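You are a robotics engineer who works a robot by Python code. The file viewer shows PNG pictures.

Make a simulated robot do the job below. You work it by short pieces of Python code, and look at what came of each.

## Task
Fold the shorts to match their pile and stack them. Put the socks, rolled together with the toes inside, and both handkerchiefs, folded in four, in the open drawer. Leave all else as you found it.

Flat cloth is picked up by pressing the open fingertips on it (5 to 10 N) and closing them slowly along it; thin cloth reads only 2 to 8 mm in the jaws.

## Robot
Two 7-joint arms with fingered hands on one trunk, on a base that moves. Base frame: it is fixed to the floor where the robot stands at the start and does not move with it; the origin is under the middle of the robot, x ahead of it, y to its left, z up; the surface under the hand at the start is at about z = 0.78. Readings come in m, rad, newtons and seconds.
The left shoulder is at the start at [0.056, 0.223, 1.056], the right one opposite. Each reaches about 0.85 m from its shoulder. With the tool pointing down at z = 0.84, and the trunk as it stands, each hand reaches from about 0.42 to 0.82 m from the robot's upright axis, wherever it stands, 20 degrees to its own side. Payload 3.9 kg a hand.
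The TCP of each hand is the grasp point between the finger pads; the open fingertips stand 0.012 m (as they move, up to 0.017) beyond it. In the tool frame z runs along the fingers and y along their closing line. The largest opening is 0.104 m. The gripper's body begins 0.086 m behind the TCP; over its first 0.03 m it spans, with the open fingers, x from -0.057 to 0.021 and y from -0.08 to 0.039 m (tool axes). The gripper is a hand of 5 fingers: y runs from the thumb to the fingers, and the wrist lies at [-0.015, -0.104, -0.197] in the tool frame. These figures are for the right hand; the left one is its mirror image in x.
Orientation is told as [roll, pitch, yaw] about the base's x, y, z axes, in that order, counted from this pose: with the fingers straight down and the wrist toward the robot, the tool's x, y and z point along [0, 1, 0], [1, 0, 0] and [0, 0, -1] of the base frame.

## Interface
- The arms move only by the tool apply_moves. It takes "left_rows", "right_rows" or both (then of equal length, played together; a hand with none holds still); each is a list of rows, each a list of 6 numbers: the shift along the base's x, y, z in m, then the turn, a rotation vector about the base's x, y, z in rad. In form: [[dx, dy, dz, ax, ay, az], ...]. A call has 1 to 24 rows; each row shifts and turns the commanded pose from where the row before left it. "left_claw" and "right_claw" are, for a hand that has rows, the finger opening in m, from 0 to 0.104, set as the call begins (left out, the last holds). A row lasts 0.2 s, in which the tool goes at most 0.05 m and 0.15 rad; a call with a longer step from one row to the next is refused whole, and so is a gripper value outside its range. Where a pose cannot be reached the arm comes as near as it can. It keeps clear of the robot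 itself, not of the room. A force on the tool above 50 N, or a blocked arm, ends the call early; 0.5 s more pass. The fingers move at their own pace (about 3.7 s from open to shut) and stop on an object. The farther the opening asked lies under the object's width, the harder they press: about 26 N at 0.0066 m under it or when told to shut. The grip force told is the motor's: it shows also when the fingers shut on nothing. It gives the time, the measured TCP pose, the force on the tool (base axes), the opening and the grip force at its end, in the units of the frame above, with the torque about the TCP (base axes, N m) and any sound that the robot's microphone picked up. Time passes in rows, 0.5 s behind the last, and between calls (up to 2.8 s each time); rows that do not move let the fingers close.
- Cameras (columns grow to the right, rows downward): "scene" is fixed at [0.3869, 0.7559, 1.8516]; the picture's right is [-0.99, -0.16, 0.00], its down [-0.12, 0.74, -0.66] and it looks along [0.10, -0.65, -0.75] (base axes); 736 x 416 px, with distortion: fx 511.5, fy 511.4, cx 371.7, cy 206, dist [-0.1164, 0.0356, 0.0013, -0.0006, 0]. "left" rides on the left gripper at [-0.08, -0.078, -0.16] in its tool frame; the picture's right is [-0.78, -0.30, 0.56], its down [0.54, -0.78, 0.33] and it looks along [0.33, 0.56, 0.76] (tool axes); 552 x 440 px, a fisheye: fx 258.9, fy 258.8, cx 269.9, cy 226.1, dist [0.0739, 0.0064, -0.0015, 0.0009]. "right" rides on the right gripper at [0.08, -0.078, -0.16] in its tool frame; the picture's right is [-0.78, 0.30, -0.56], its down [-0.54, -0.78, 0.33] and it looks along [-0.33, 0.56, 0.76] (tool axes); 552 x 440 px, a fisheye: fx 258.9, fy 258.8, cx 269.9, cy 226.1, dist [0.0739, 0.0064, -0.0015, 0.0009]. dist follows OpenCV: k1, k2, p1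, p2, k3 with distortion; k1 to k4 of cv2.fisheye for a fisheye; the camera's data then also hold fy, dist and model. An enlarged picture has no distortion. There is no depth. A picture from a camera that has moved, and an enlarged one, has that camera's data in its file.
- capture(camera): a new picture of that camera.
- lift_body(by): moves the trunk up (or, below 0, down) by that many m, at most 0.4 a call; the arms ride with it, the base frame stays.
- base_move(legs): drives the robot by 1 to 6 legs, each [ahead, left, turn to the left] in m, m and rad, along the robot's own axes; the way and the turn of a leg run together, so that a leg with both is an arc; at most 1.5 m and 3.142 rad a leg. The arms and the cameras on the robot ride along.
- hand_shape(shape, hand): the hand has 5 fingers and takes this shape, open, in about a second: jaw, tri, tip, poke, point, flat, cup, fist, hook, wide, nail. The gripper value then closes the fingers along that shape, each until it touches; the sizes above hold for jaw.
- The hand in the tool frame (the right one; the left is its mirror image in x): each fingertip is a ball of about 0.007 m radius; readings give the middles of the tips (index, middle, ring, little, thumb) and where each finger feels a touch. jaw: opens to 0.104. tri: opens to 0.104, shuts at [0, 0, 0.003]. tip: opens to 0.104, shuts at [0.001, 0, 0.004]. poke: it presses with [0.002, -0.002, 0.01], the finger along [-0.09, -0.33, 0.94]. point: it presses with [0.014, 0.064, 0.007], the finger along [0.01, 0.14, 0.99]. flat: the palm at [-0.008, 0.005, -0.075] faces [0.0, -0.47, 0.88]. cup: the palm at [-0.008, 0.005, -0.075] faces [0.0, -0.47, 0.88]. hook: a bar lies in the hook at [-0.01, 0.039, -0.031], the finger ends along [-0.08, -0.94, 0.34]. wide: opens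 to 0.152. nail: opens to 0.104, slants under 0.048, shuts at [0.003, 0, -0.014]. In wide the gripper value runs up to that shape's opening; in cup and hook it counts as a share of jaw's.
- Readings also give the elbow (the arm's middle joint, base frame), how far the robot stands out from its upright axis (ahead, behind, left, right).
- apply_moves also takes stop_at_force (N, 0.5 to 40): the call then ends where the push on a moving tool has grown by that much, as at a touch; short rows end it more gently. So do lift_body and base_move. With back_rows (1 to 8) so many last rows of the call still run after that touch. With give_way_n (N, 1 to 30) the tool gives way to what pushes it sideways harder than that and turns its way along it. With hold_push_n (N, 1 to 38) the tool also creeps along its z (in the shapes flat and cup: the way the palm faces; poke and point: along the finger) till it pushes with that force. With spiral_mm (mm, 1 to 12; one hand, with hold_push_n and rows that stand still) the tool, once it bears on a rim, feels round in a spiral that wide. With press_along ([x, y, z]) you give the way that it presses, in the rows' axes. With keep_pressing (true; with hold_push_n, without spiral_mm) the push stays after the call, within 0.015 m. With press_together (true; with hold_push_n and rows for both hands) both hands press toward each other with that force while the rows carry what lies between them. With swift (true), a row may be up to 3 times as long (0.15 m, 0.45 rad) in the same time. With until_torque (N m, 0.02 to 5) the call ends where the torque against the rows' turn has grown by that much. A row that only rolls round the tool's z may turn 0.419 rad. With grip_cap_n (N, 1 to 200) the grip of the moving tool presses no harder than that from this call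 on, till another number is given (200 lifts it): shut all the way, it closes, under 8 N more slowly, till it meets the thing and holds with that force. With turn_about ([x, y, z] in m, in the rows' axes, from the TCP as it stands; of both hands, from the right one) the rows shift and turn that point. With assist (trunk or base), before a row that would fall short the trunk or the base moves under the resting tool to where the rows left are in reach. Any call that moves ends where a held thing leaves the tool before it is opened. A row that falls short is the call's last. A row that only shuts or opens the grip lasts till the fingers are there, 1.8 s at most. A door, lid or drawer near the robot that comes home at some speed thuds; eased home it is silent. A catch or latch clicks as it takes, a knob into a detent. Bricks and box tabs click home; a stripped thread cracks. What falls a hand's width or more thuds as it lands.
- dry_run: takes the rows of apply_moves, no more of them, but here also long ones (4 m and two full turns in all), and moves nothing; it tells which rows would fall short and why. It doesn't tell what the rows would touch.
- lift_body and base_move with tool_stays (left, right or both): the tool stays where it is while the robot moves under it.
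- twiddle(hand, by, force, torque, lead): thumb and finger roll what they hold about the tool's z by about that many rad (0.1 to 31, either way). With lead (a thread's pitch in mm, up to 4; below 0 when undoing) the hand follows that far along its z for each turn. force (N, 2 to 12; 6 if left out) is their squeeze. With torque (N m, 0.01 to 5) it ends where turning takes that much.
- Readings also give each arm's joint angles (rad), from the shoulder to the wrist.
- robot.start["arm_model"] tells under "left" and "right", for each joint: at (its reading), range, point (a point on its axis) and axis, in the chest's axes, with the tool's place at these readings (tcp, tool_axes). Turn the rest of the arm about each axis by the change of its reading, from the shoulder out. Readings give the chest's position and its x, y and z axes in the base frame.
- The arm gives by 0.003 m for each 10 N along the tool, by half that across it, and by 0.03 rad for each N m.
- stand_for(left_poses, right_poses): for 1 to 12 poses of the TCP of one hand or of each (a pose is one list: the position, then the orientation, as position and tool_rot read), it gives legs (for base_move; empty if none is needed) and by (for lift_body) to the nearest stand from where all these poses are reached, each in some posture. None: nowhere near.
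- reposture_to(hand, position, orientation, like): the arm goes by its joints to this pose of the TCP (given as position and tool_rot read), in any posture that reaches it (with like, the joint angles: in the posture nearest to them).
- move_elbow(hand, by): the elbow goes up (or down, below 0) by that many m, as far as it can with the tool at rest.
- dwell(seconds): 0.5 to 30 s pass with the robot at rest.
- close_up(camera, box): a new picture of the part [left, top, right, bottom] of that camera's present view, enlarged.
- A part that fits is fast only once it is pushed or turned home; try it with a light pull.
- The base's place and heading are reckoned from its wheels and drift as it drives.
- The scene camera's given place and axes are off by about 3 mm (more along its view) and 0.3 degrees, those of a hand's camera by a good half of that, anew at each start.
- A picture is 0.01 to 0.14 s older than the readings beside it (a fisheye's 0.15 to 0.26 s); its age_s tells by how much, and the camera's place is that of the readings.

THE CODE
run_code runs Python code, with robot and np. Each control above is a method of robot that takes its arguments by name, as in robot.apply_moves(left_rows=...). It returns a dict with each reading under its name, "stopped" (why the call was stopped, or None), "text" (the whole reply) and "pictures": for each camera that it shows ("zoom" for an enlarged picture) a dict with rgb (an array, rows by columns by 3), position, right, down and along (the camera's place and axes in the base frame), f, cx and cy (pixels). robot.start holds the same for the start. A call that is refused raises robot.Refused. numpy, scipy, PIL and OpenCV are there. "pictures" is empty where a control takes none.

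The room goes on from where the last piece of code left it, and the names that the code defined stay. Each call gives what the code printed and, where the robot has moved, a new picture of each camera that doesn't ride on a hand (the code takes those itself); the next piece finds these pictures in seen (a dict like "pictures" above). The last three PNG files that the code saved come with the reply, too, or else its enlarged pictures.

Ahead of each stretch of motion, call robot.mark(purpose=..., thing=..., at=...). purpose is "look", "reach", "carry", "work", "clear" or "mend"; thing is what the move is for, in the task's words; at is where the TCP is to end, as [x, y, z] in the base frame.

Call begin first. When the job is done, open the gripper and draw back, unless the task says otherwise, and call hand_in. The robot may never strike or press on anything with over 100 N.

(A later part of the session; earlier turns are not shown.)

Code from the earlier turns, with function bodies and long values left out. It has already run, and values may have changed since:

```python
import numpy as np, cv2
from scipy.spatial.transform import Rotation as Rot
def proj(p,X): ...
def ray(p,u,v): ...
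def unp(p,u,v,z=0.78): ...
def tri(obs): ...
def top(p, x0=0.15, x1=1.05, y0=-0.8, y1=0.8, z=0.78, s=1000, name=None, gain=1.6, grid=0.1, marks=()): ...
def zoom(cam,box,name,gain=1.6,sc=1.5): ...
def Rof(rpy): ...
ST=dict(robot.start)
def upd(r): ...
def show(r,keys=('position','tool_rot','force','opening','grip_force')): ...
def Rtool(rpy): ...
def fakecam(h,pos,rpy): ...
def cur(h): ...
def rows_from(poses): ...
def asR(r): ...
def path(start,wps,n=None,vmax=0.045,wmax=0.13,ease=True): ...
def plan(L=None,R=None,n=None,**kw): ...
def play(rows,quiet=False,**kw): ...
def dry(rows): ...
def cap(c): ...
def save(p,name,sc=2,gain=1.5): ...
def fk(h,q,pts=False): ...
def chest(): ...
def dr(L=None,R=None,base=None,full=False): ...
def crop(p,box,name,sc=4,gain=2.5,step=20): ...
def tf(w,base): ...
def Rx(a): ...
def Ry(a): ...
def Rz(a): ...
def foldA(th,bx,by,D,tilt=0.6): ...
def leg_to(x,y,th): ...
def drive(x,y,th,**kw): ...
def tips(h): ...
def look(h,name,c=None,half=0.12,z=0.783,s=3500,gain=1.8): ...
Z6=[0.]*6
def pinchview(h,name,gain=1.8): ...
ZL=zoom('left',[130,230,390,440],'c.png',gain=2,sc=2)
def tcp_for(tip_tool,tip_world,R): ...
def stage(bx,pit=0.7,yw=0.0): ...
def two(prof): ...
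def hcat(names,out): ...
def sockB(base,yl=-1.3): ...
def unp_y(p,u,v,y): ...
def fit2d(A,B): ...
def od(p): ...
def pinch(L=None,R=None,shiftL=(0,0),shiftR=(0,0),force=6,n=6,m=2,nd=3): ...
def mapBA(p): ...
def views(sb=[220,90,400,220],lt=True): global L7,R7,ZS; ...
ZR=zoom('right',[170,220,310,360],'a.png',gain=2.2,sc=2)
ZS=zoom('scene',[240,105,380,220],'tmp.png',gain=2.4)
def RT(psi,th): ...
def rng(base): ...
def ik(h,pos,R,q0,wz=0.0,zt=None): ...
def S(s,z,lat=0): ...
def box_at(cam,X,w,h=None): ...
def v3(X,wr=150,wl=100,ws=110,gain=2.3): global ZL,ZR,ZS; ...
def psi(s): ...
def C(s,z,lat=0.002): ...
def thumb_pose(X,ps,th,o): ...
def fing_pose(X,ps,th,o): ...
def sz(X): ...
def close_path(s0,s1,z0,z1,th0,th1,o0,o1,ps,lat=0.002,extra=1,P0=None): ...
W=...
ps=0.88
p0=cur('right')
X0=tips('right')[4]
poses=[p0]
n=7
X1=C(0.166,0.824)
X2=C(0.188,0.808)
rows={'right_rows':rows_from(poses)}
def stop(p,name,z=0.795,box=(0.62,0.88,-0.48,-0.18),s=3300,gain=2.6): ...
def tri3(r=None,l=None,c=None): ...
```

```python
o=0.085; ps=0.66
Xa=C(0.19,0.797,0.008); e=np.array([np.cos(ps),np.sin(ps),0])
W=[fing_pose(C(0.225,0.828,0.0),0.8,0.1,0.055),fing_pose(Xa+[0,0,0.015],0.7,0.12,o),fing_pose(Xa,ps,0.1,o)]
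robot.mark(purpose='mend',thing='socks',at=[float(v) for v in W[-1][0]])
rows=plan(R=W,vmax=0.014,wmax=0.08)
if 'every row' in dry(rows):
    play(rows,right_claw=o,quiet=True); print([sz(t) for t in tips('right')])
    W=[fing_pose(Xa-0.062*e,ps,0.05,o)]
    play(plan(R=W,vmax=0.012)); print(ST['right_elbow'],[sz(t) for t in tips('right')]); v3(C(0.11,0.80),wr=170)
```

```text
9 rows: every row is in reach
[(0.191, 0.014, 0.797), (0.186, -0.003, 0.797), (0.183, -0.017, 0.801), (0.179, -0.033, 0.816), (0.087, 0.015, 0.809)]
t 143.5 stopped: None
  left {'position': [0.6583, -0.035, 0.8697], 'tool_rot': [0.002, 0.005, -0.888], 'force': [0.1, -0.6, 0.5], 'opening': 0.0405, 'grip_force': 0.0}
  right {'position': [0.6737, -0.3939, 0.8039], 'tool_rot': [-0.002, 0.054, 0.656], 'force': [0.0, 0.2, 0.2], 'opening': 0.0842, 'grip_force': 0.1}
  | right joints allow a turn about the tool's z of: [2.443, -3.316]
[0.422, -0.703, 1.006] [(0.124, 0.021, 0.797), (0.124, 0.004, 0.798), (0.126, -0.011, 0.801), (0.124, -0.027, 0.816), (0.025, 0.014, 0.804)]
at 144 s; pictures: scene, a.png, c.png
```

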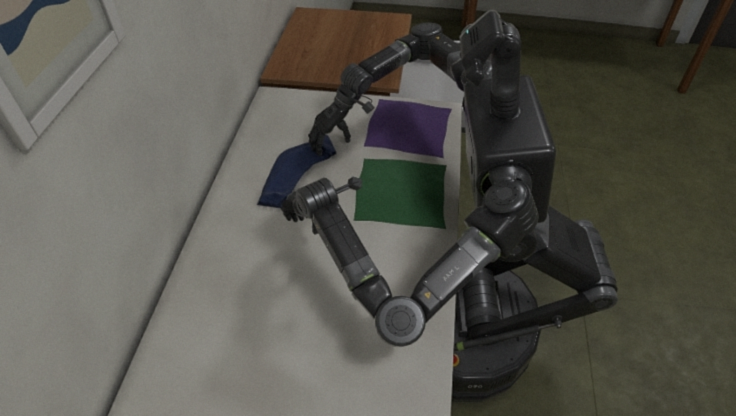

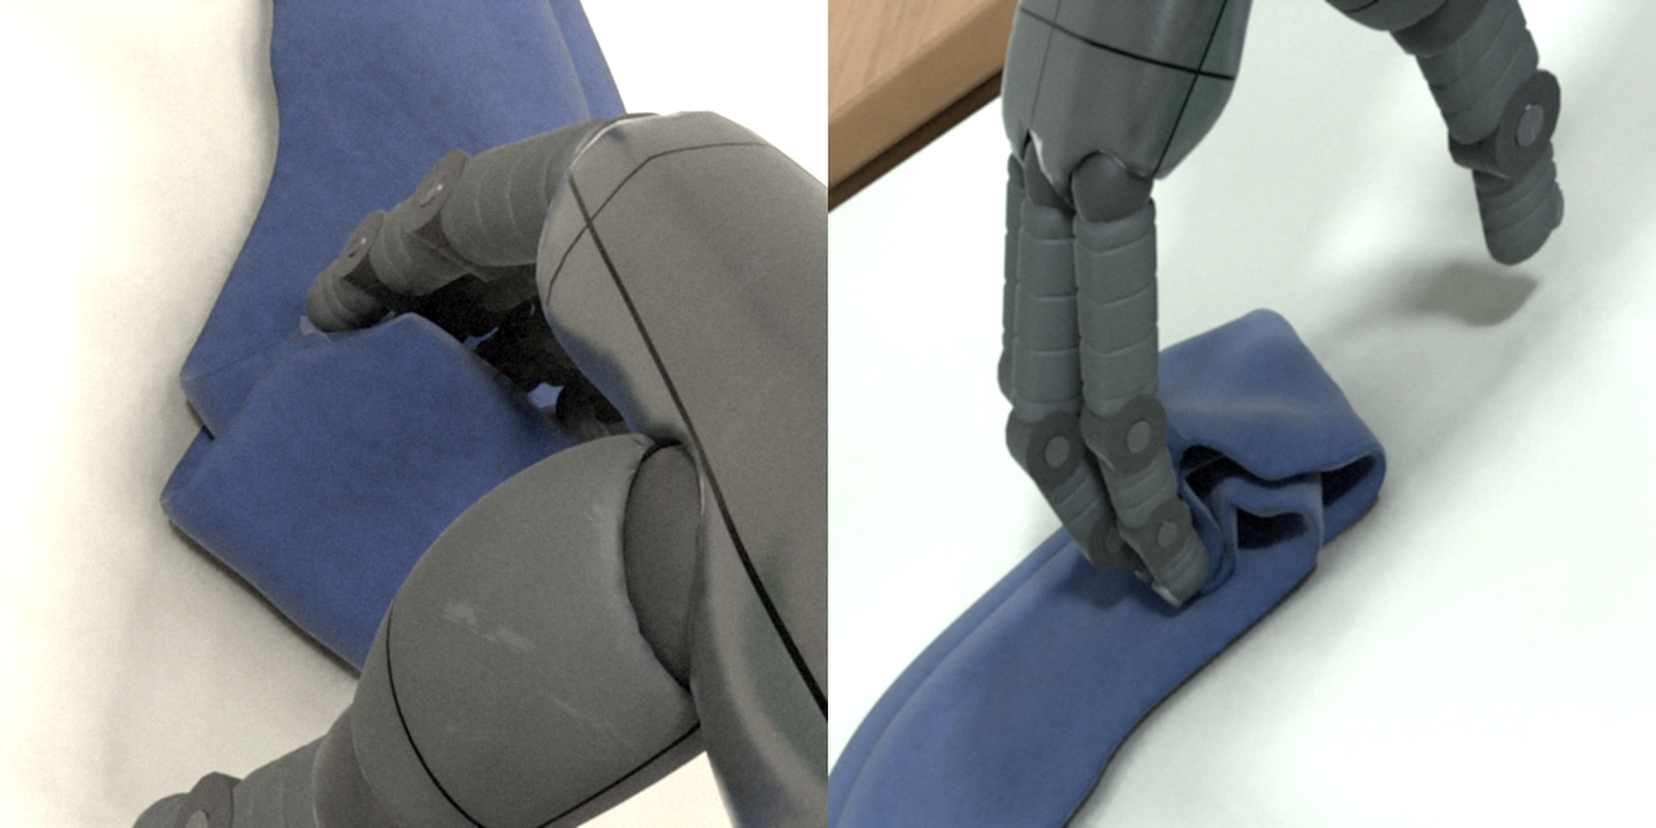

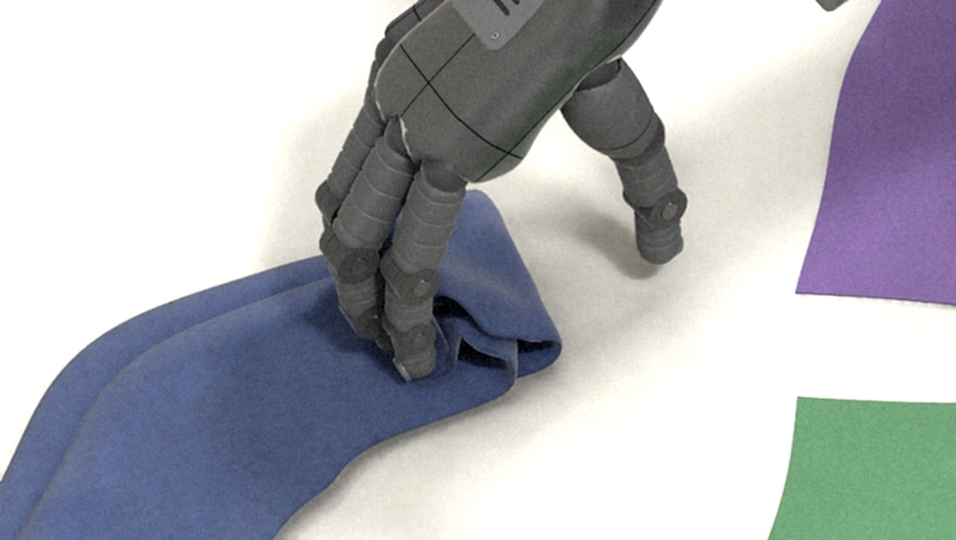

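```python
F0=(tips('right')[0]*0.65+tips('right')[1]*0.35); F1=F0-0.004*e; F1[2]=0.7955
poses=[cur('right')]; o0=0.084; n=15
for k in range(1,n+1):
    f=k/n; o_=o0*(1-f); X=F0+(F1-F0)*min(1,2*f)
    th_=max(-0.2,-np.arcsin(0.006/(o_+0.015))); th_=0.05+(th_-0.05)*min(1,k/4)
    poses.append(fing_pose(X,ps,th_,o_))
rows={'right_rows':rows_from(poses)+[Z6]}
robot.mark(purpose='work',thing='socks',at=[float(v) for v in poses[-1][0]])
play(rows,right_claw=0.0); print([sz(t) for t in tips('right')]); v3(C(0.11,0.805),wr=150)
```

```text
t 147.5 stopped: None
  left {'position': [0.6582, -0.035, 0.8698], 'tool_rot': [0.002, 0.005, -0.888], 'force': [-0.1, -0.7, 0.3], 'opening': 0.0405, 'grip_force': 0.1}
  right {'position': [0.7029, -0.3713, 0.798], 'tool_rot': [0.004, -0.203, 0.66], 'force': [-0.2, -0.7, 0.7], 'opening': 0.0, 'grip_force': 25.8}
  | right joints allow a turn about the tool's z of: [2.443, -3.316]
[(0.117, 0.023, 0.793), (0.118, 0.003, 0.794), (0.113, -0.011, 0.797), (0.113, -0.028, 0.81), (0.099, 0.014, 0.791)]
at 148 s; pictures: scene, a.png, c.png
```

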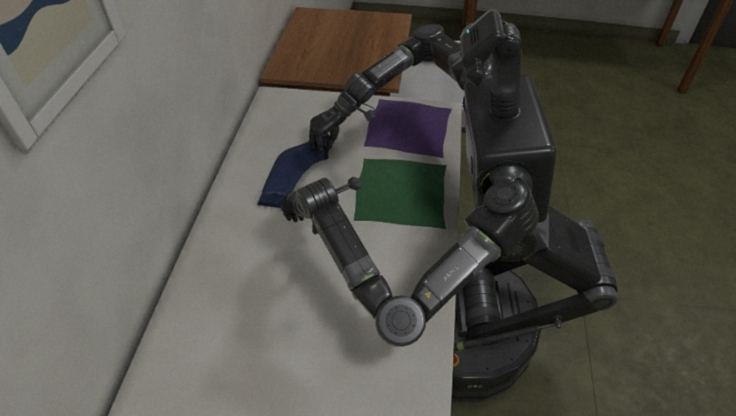

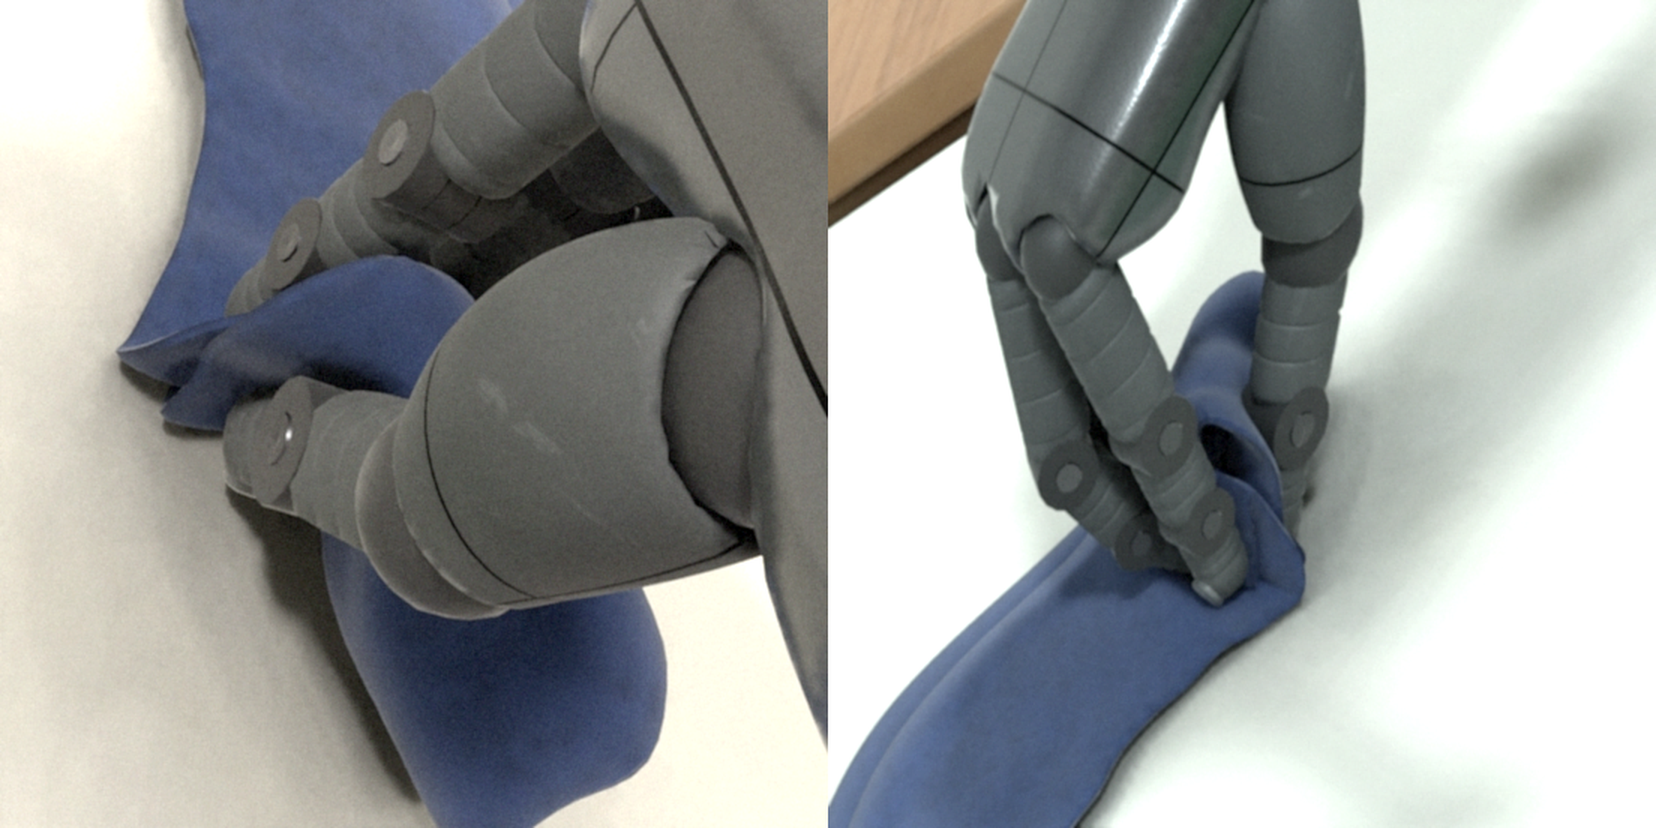

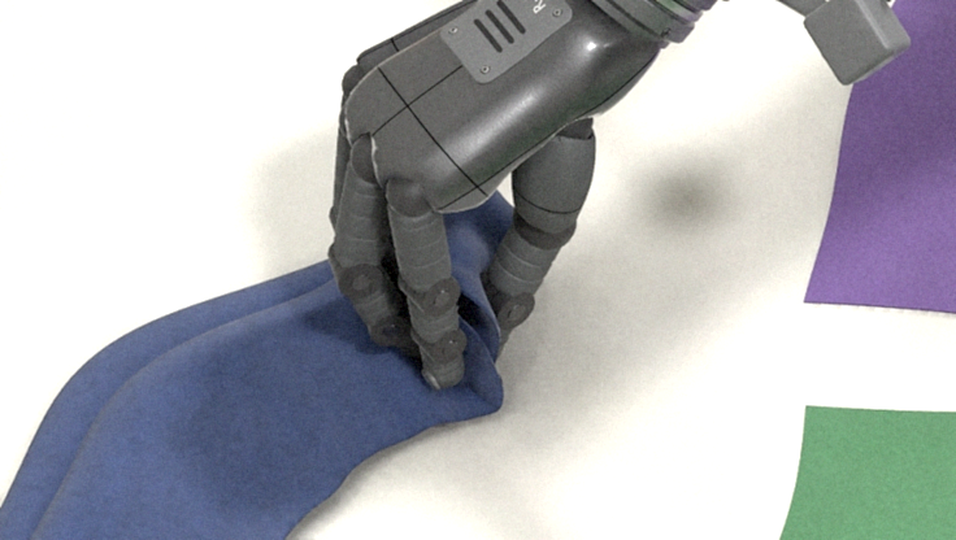

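```python
W=[(C(0.113,0.808,0.012),RT(0.68,0.15)),(C(0.125,0.816,0.012),RT(0.75,0.6)),(C(0.14,0.815,0.012),RT(0.85,1.1))]
rows=plan(R=W,vmax=0.02,wmax=0.12)
robot.mark(purpose='work',thing='socks',at=[float(v) for v in W[-1][0]])
if 'every row' in dry(rows):
    play(rows); print(ST['right_elbow'],[sz(t) for t in tips('right')]); v3(C(0.14,0.805,-0.01),wr=190)
```

```text
12 rows: every row is in reach
t 150.6 stopped: None
  left {'position': [0.6581, -0.0341, 0.8698], 'tool_rot': [0.0, 0.004, -0.888], 'force': [-0.1, -0.4, 0.5], 'opening': 0.0405, 'grip_force': 0.0}
  right {'position': [0.7266, -0.3573, 0.8151], 'tool_rot': [-0.009, 1.1, 0.847], 'force': [-0.4, 2.1, 0.6], 'opening': 0.0, 'grip_force': 26.3}
  | right joints allow a turn about the tool's z of: [1.745, -0.524]
[0.583, -0.458, 1.03] [(0.137, 0.018, 0.81), (0.141, -0.001, 0.811), (0.144, -0.015, 0.815), (0.157, -0.029, 0.819), (0.13, 0.009, 0.825)]
at 151 s; pictures: scene, a.png, c.png
```

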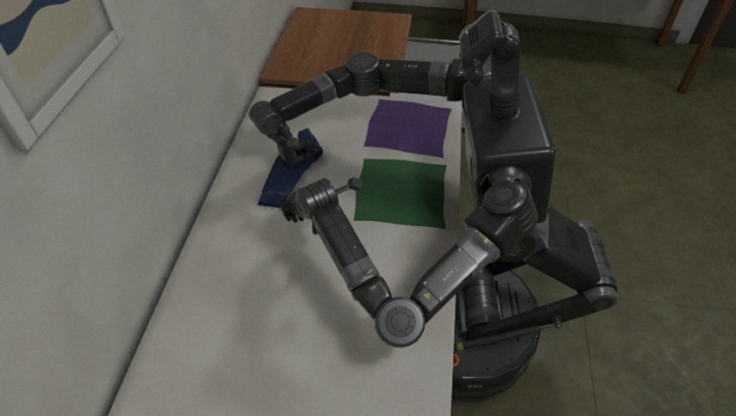

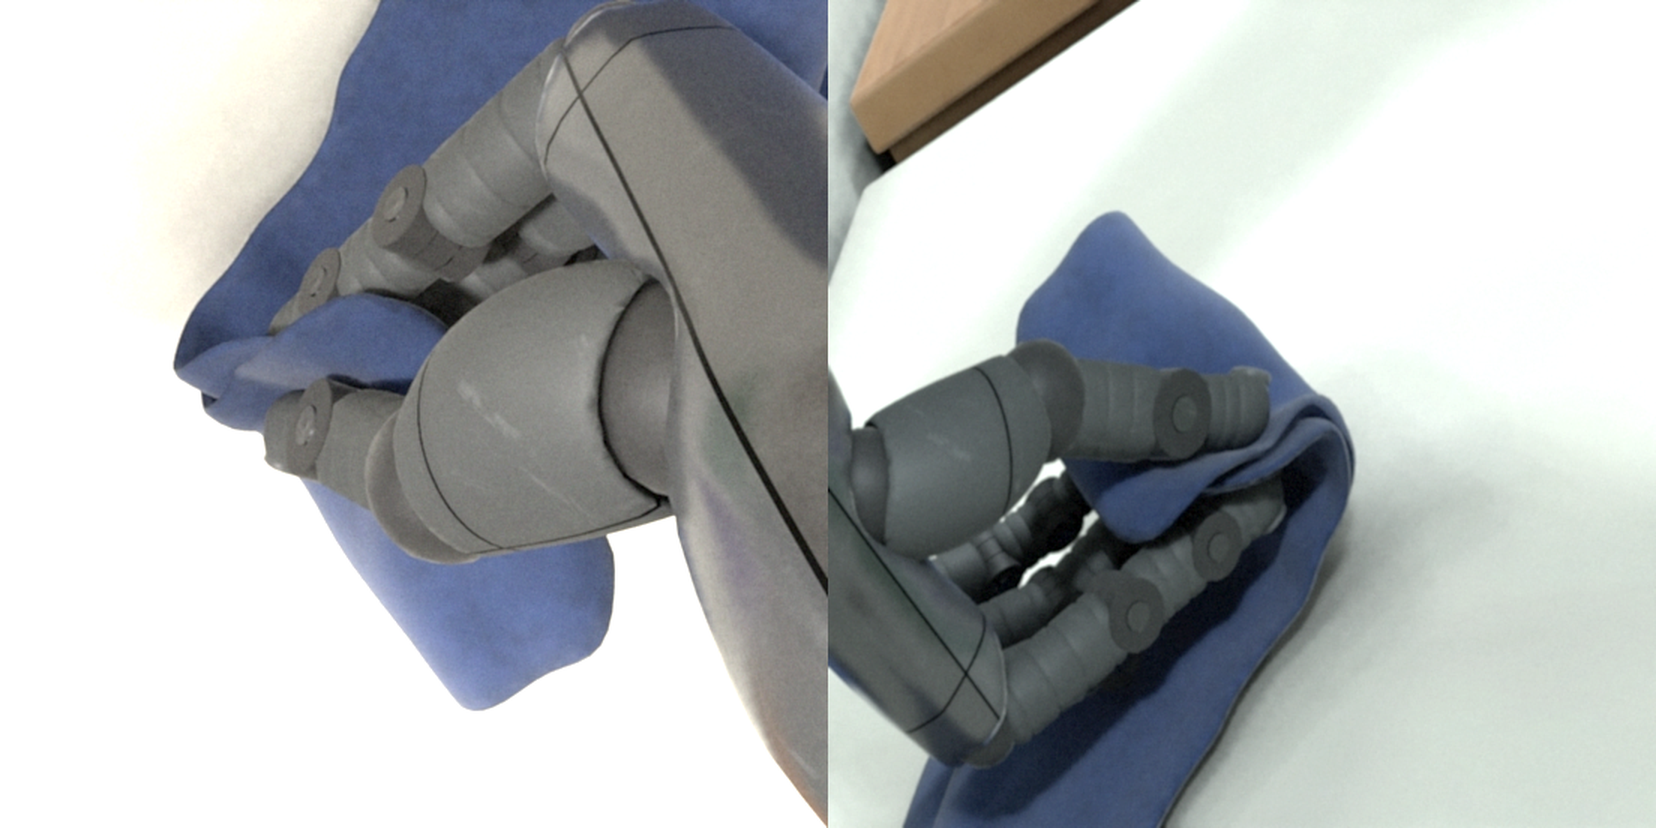

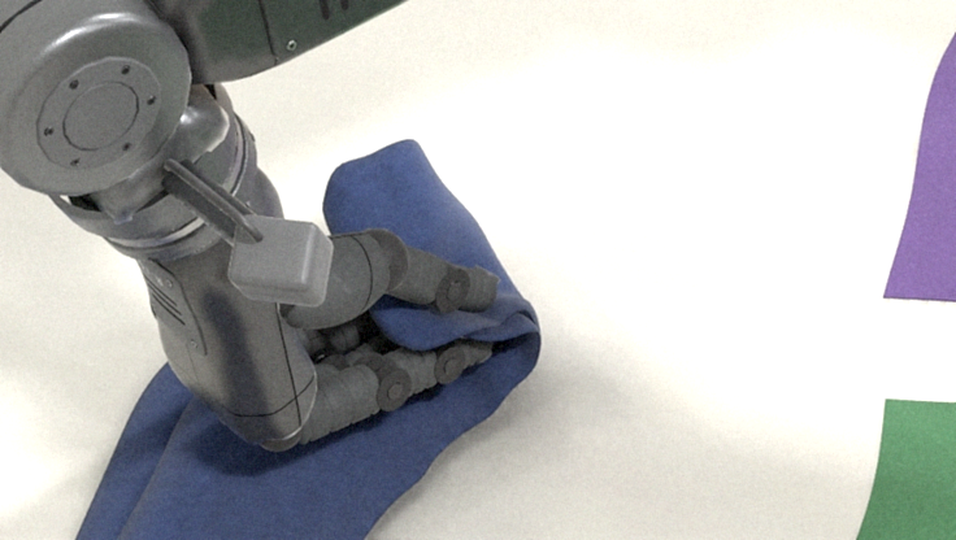

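```python
print('outer top',tri3(r=(478,710),l=(1113,211),c=(412,140)))
print('outer top RL',tri3(r=(478,710),l=(1113,211)))
print('outer front',tri3(r=(610,600),l=(1020,320),c=(326,185)))
print('inner front',tri3(l=(1130,542),c=(415,349)))
print('thumb',tri3(r=(265,450),l=(1268,378),c=(497,280)),tips('right')[4])
```

```text
outer top ((0.128, -0.045, 0.855), array([ 0.752, -0.41 ,  0.855]), [array([-0.6, -2.1]), array([ 1.1, -3.7]), array([-1.7,  0.5])])
outer top RL ((0.129, -0.044, 0.855), array([ 0.753, -0.409,  0.855]), [array([ 0.3, -2.8]), array([-0.2, -2.5])])
outer front ((0.157, -0.042, 0.852), array([ 0.776, -0.386,  0.852]), [array([1.9, 9.6]), array([-0.6,  8.8]), array([2.9, 0.2])])
inner front ((0.174, 0.033, 0.835), array([ 0.734, -0.322,  0.835]), [array([ 2.5, -8.3]), array([-3.3,  4.5])])
thumb ((0.122, 0.01, 0.827), array([ 0.714, -0.37 ,  0.827]), [array([2.7, 0.6]), array([-0.2, -5. ]), array([1. , 3.5])]) [ 0.72076061 -0.3654755   0.82527412]
at 151 s; pictures: none, as the robot has not moved
```

```python
def Rroll(ps,a): return Rot.from_rotvec(a*np.array([np.cos(ps),np.sin(ps),0]))
W=[(C(0.166,0.814,0.010),Rroll(0.85,0.12)*RT(0.85,1.0))]
rows=plan(R=W,vmax=0.01,wmax=0.1)
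if 'every row' in dry(rows):
    play(rows); print(ST['right_elbow'],[sz(t) for t in tips('right')]); v3(C(0.16,0.81,-0.01),wr=190)
```

```text
4 rows: every row is in reach
t 151.9 stopped: None
  left {'position': [0.6581, -0.0341, 0.8697], 'tool_rot': [0.0, 0.004, -0.888], 'force': [-0.2, -0.3, 0.4], 'opening': 0.0405, 'grip_force': 0.0}
  right {'position': [0.7462, -0.342, 0.8133], 'tool_rot': [0.216, 0.986, 1.031], 'force': [-0.2, 1.4, 0.5], 'opening': 0.0, 'grip_force': 25.9}
  | right joints allow a turn about the tool's z of: [1.745, -0.175]
[0.584, -0.44, 1.028] [(0.165, 0.017, 0.809), (0.164, -0.002, 0.807), (0.167, -0.017, 0.81), (0.177, -0.033, 0.813), (0.155, 0.007, 0.822)]
at 152 s; pictures: scene, a.png, c.png
```

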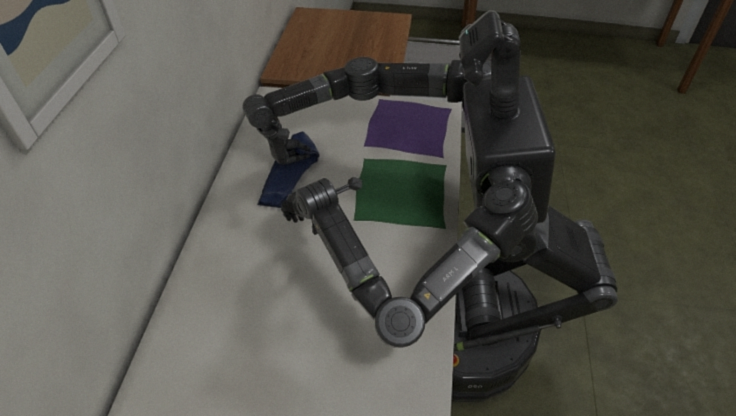

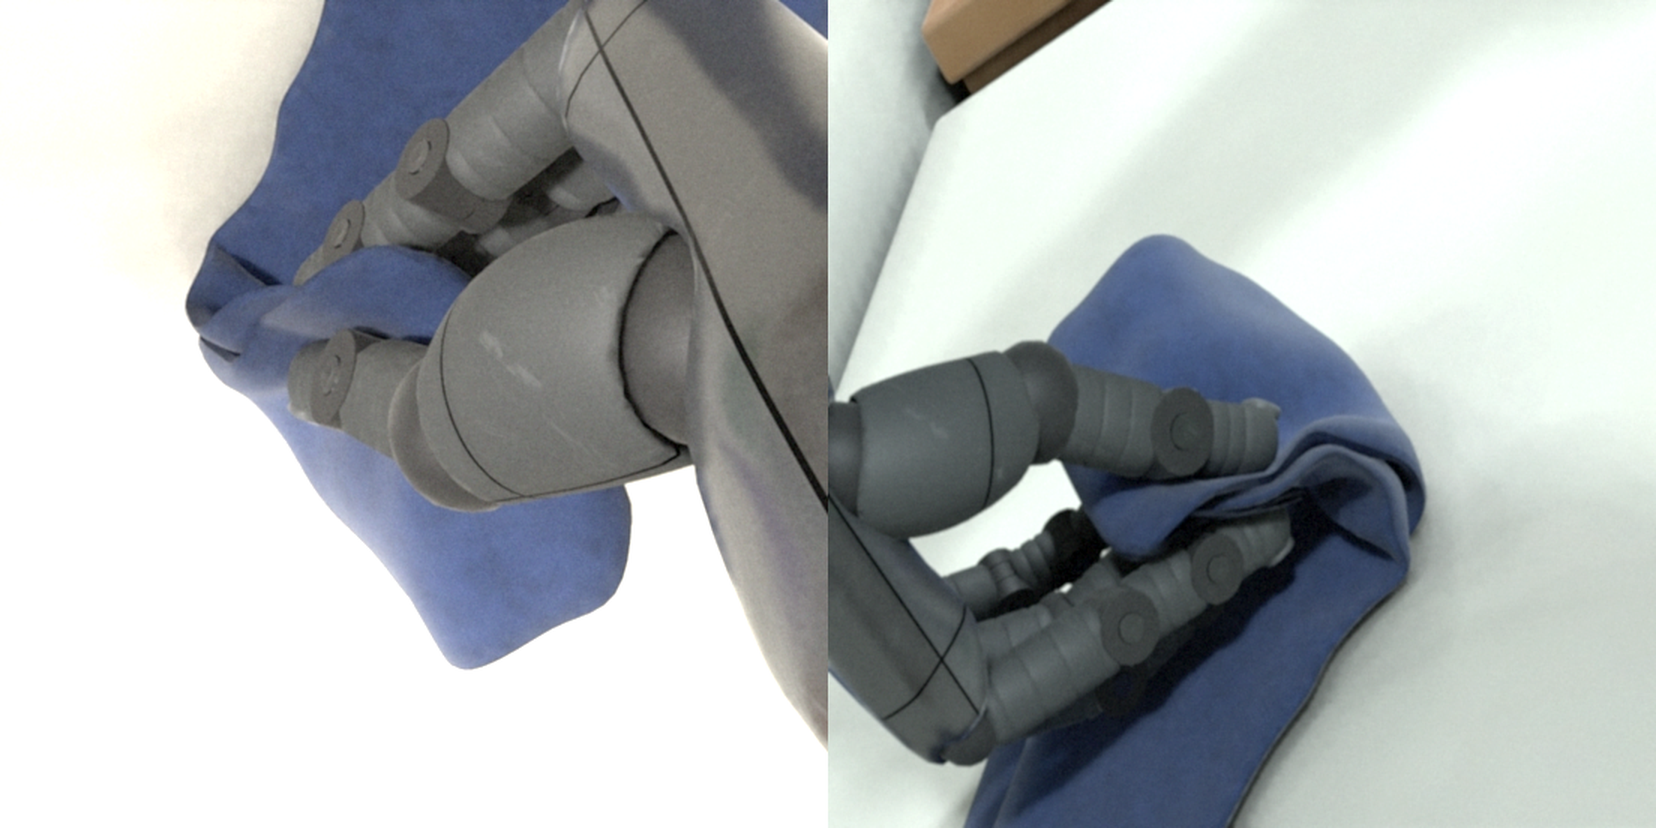

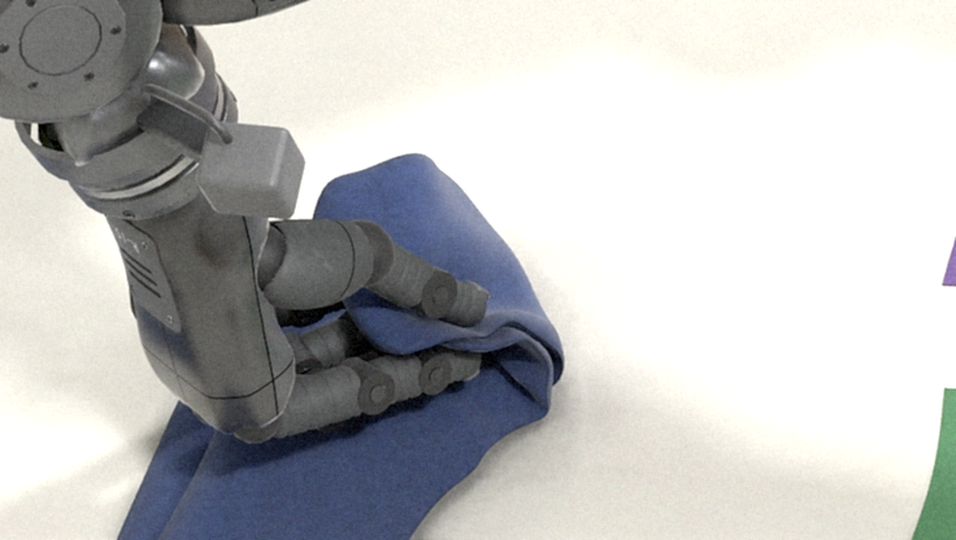

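```python
def release_path(ps,th0,Xt_end,o_end,zf=0.798,roll0=0.0,o0=0.0,th_end=0.0,dth=0.14):
    X0=tips('right')[4]; n=max(int(np.ceil((o_end-o0)/0.0056)),int(np.ceil((th0-th_end)/dth))); poses=[cur('right')]
    for k in range(1,n+1):
        o_=min(o_end,o0+0.0056*k); th_=max(th_end,th0-dth*k); f=k/n
        X=X0+(np.array(Xt_end)-X0)*f
        X[2]=max(X0[2]+(Xt_end[2]-X0[2])*min(1,k/5),zf+(o_+0.015)*np.sin(th_))
        R=Rroll(ps,roll0*max(0,1-k/7))*RT(ps,th_)
        poses.append((tcp_for([0,-(o_/2+0.0075),0.0035],X,R),R))
    return {'right_rows':rows_from(poses)}
rows=release_path(0.85,1.0,C(0.157,0.801,0.004),0.06,roll0=0.12,dth=0.135)
robot.mark(purpose='work',thing='socks',at=[float(v) for v in C(0.19,0.805)])
if 'every row' in dry(rows):
    play(rows,right_claw=0.06); print(ST['right_elbow'],[sz(t) for t in tips('right')]); v3(C(0.16,0.80,-0.005),wr=190)
```

```text
11 rows: every row is in reach
t 154.7 stopped: None
  left {'position': [0.6582, -0.0349, 0.8698], 'tool_rot': [0.002, 0.005, -0.888], 'force': [-0.1, -0.2, 0.2], 'opening': 0.0405, 'grip_force': 0.1}
  right {'position': [0.7691, -0.3247, 0.8046], 'tool_rot': [0.007, -0.002, 0.855], 'force': [0.0, -0.3, 0.0], 'opening': 0.0607, 'grip_force': 0.0}
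  | right joints allow a turn about the tool's z of: [3.142, -2.094]
[0.502, -0.634, 0.995] [(0.232, -0.003, 0.801), (0.226, -0.018, 0.801), (0.222, -0.033, 0.804), (0.219, -0.05, 0.817), (0.157, 0.003, 0.801)]
at 155 s; pictures: scene, a.png, c.png
```

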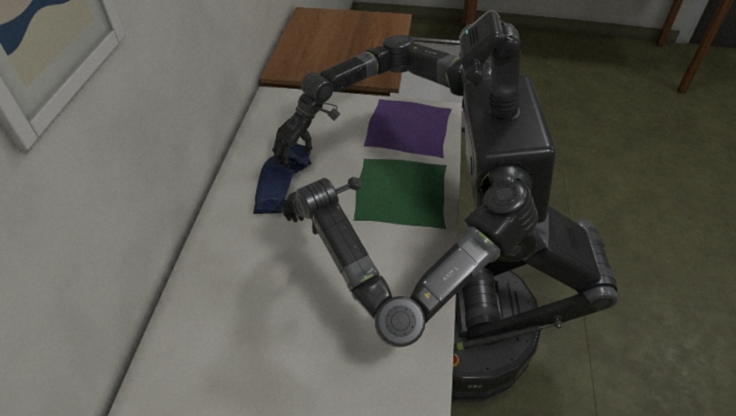

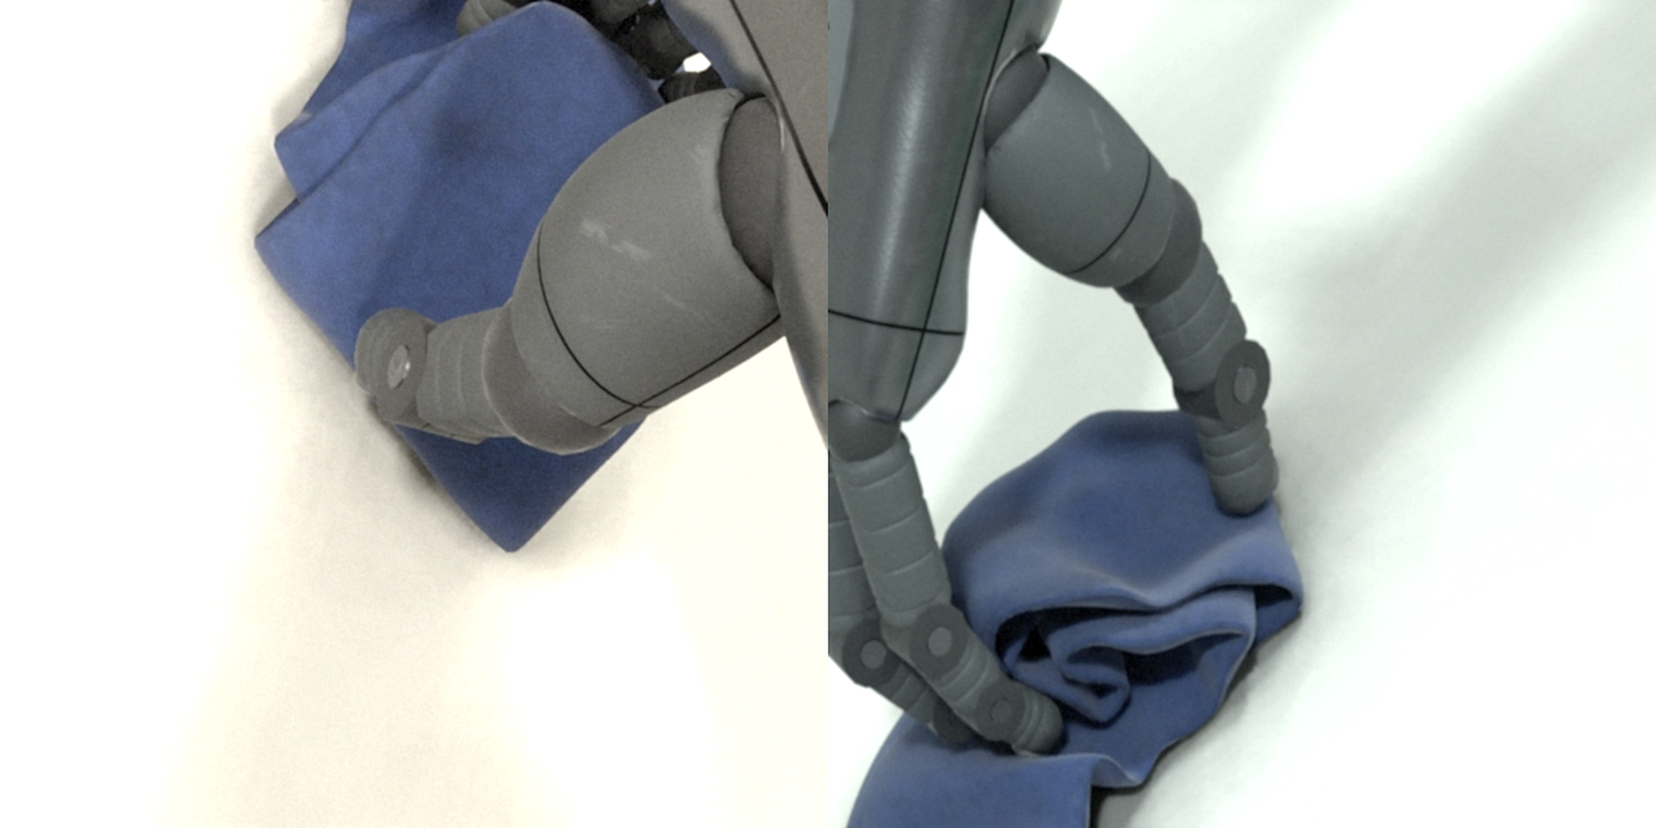

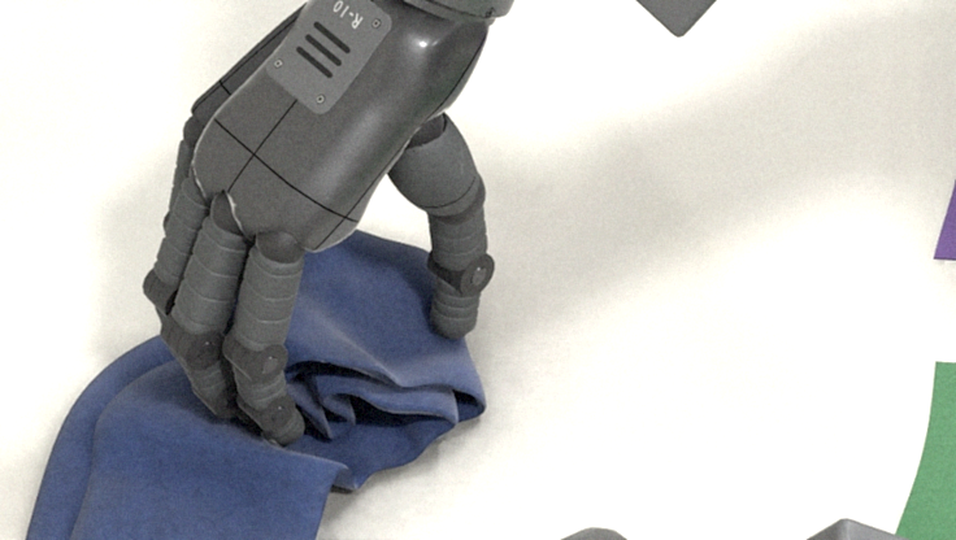

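```python
ZS2=robot.close_up(camera='scene',box=[235,125,345,220])['pictures']['zoom']
stop(od(ZS2),'b.png',z=0.79,box=(0.66,0.92,-0.44,-0.08),s=3000)
save(ZS2,'c.png',sc=1.5,gain=2.4)
R8=cap('right'); stop(R8,'a.png',z=0.79,box=(0.66,0.92,-0.44,-0.08),s=3000,gain=2)
```

```text
at 155 s; pictures: b.png, c.png, a.png
```

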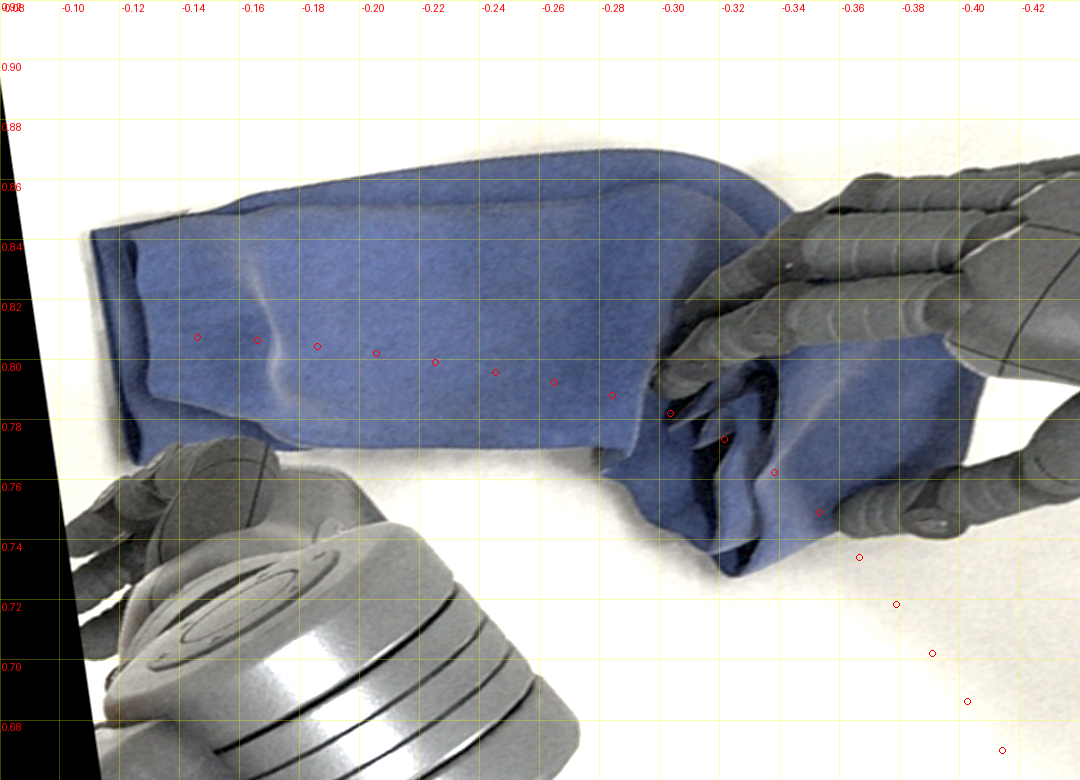

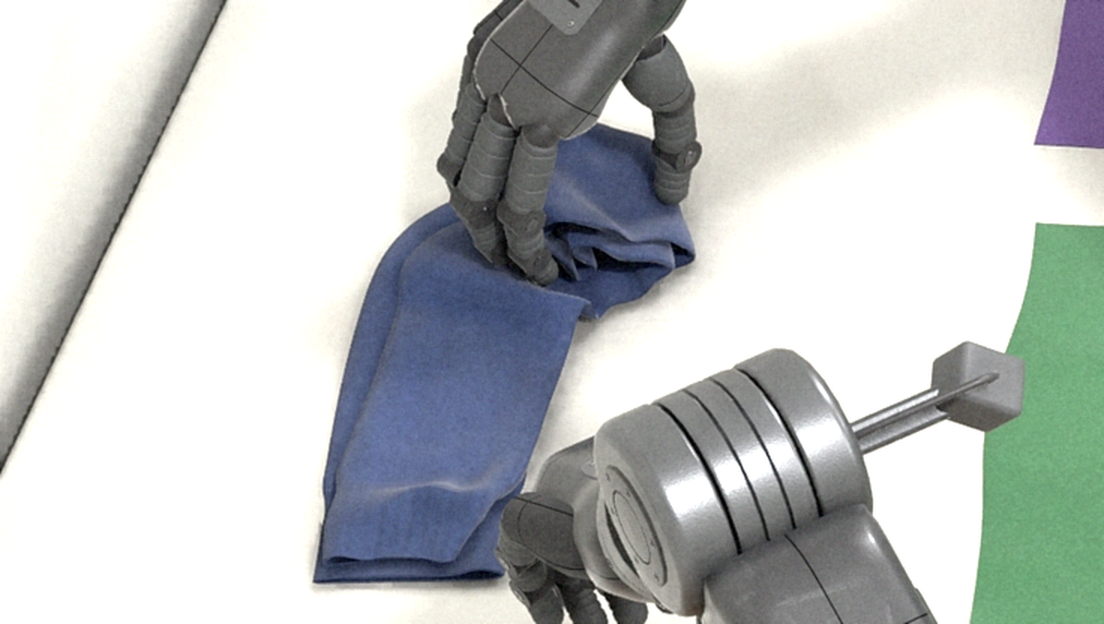

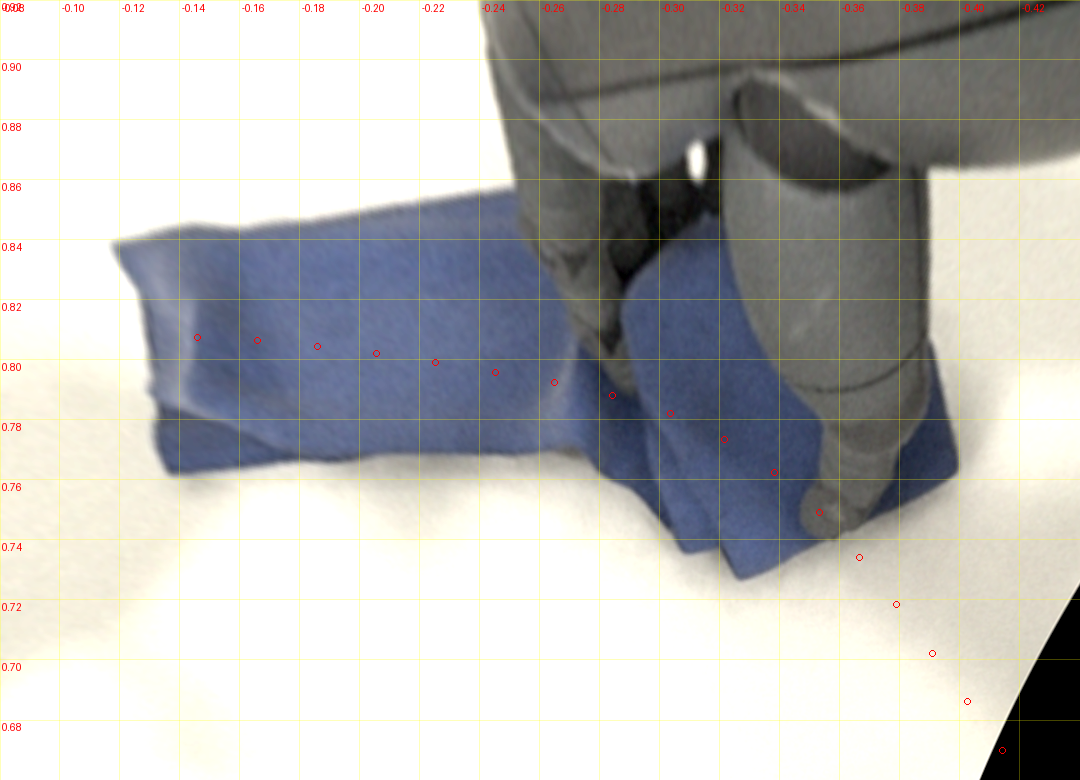

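```python
p,R=cur('right'); e=np.array([np.cos(0.85),np.sin(0.85),0])
W=[(p+0.008*e+[0,0,0.02],RT(0.85,-0.05)),(p+0.008*e+[0,0,0.045],RT(0.8,-0.05)),(np.array([0.775,-0.345,0.862]),RT(0.55,-0.1))]
robot.mark(purpose='reach',thing='socks',at=[0.775,-0.345,0.862])
play(plan(R=W,vmax=0.016),right_claw=0.085); v3([0.78,-0.335,0.80],wr=170)
stop(ZR,'b.png',z=0.80,box=(0.70,0.90,-0.44,-0.22),s=4000,gain=2)
```

```text
t 156.5 stopped: None
  left {'position': [0.6585, -0.0348, 0.8694], 'tool_rot': [0.0, 0.005, -0.888], 'force': [-0.2, -0.5, 0.3], 'opening': 0.0405, 'grip_force': 0.1}
  right {'position': [0.7752, -0.3454, 0.862], 'tool_rot': [-0.002, -0.096, 0.546], 'force': [-0.2, -0.2, 0.4], 'opening': 0.0853, 'grip_force': 0.0}
  | right joints allow a turn about the tool's z of: [2.793, -2.967]
at 157 s; pictures: scene, a.png, c.png, b.png
```

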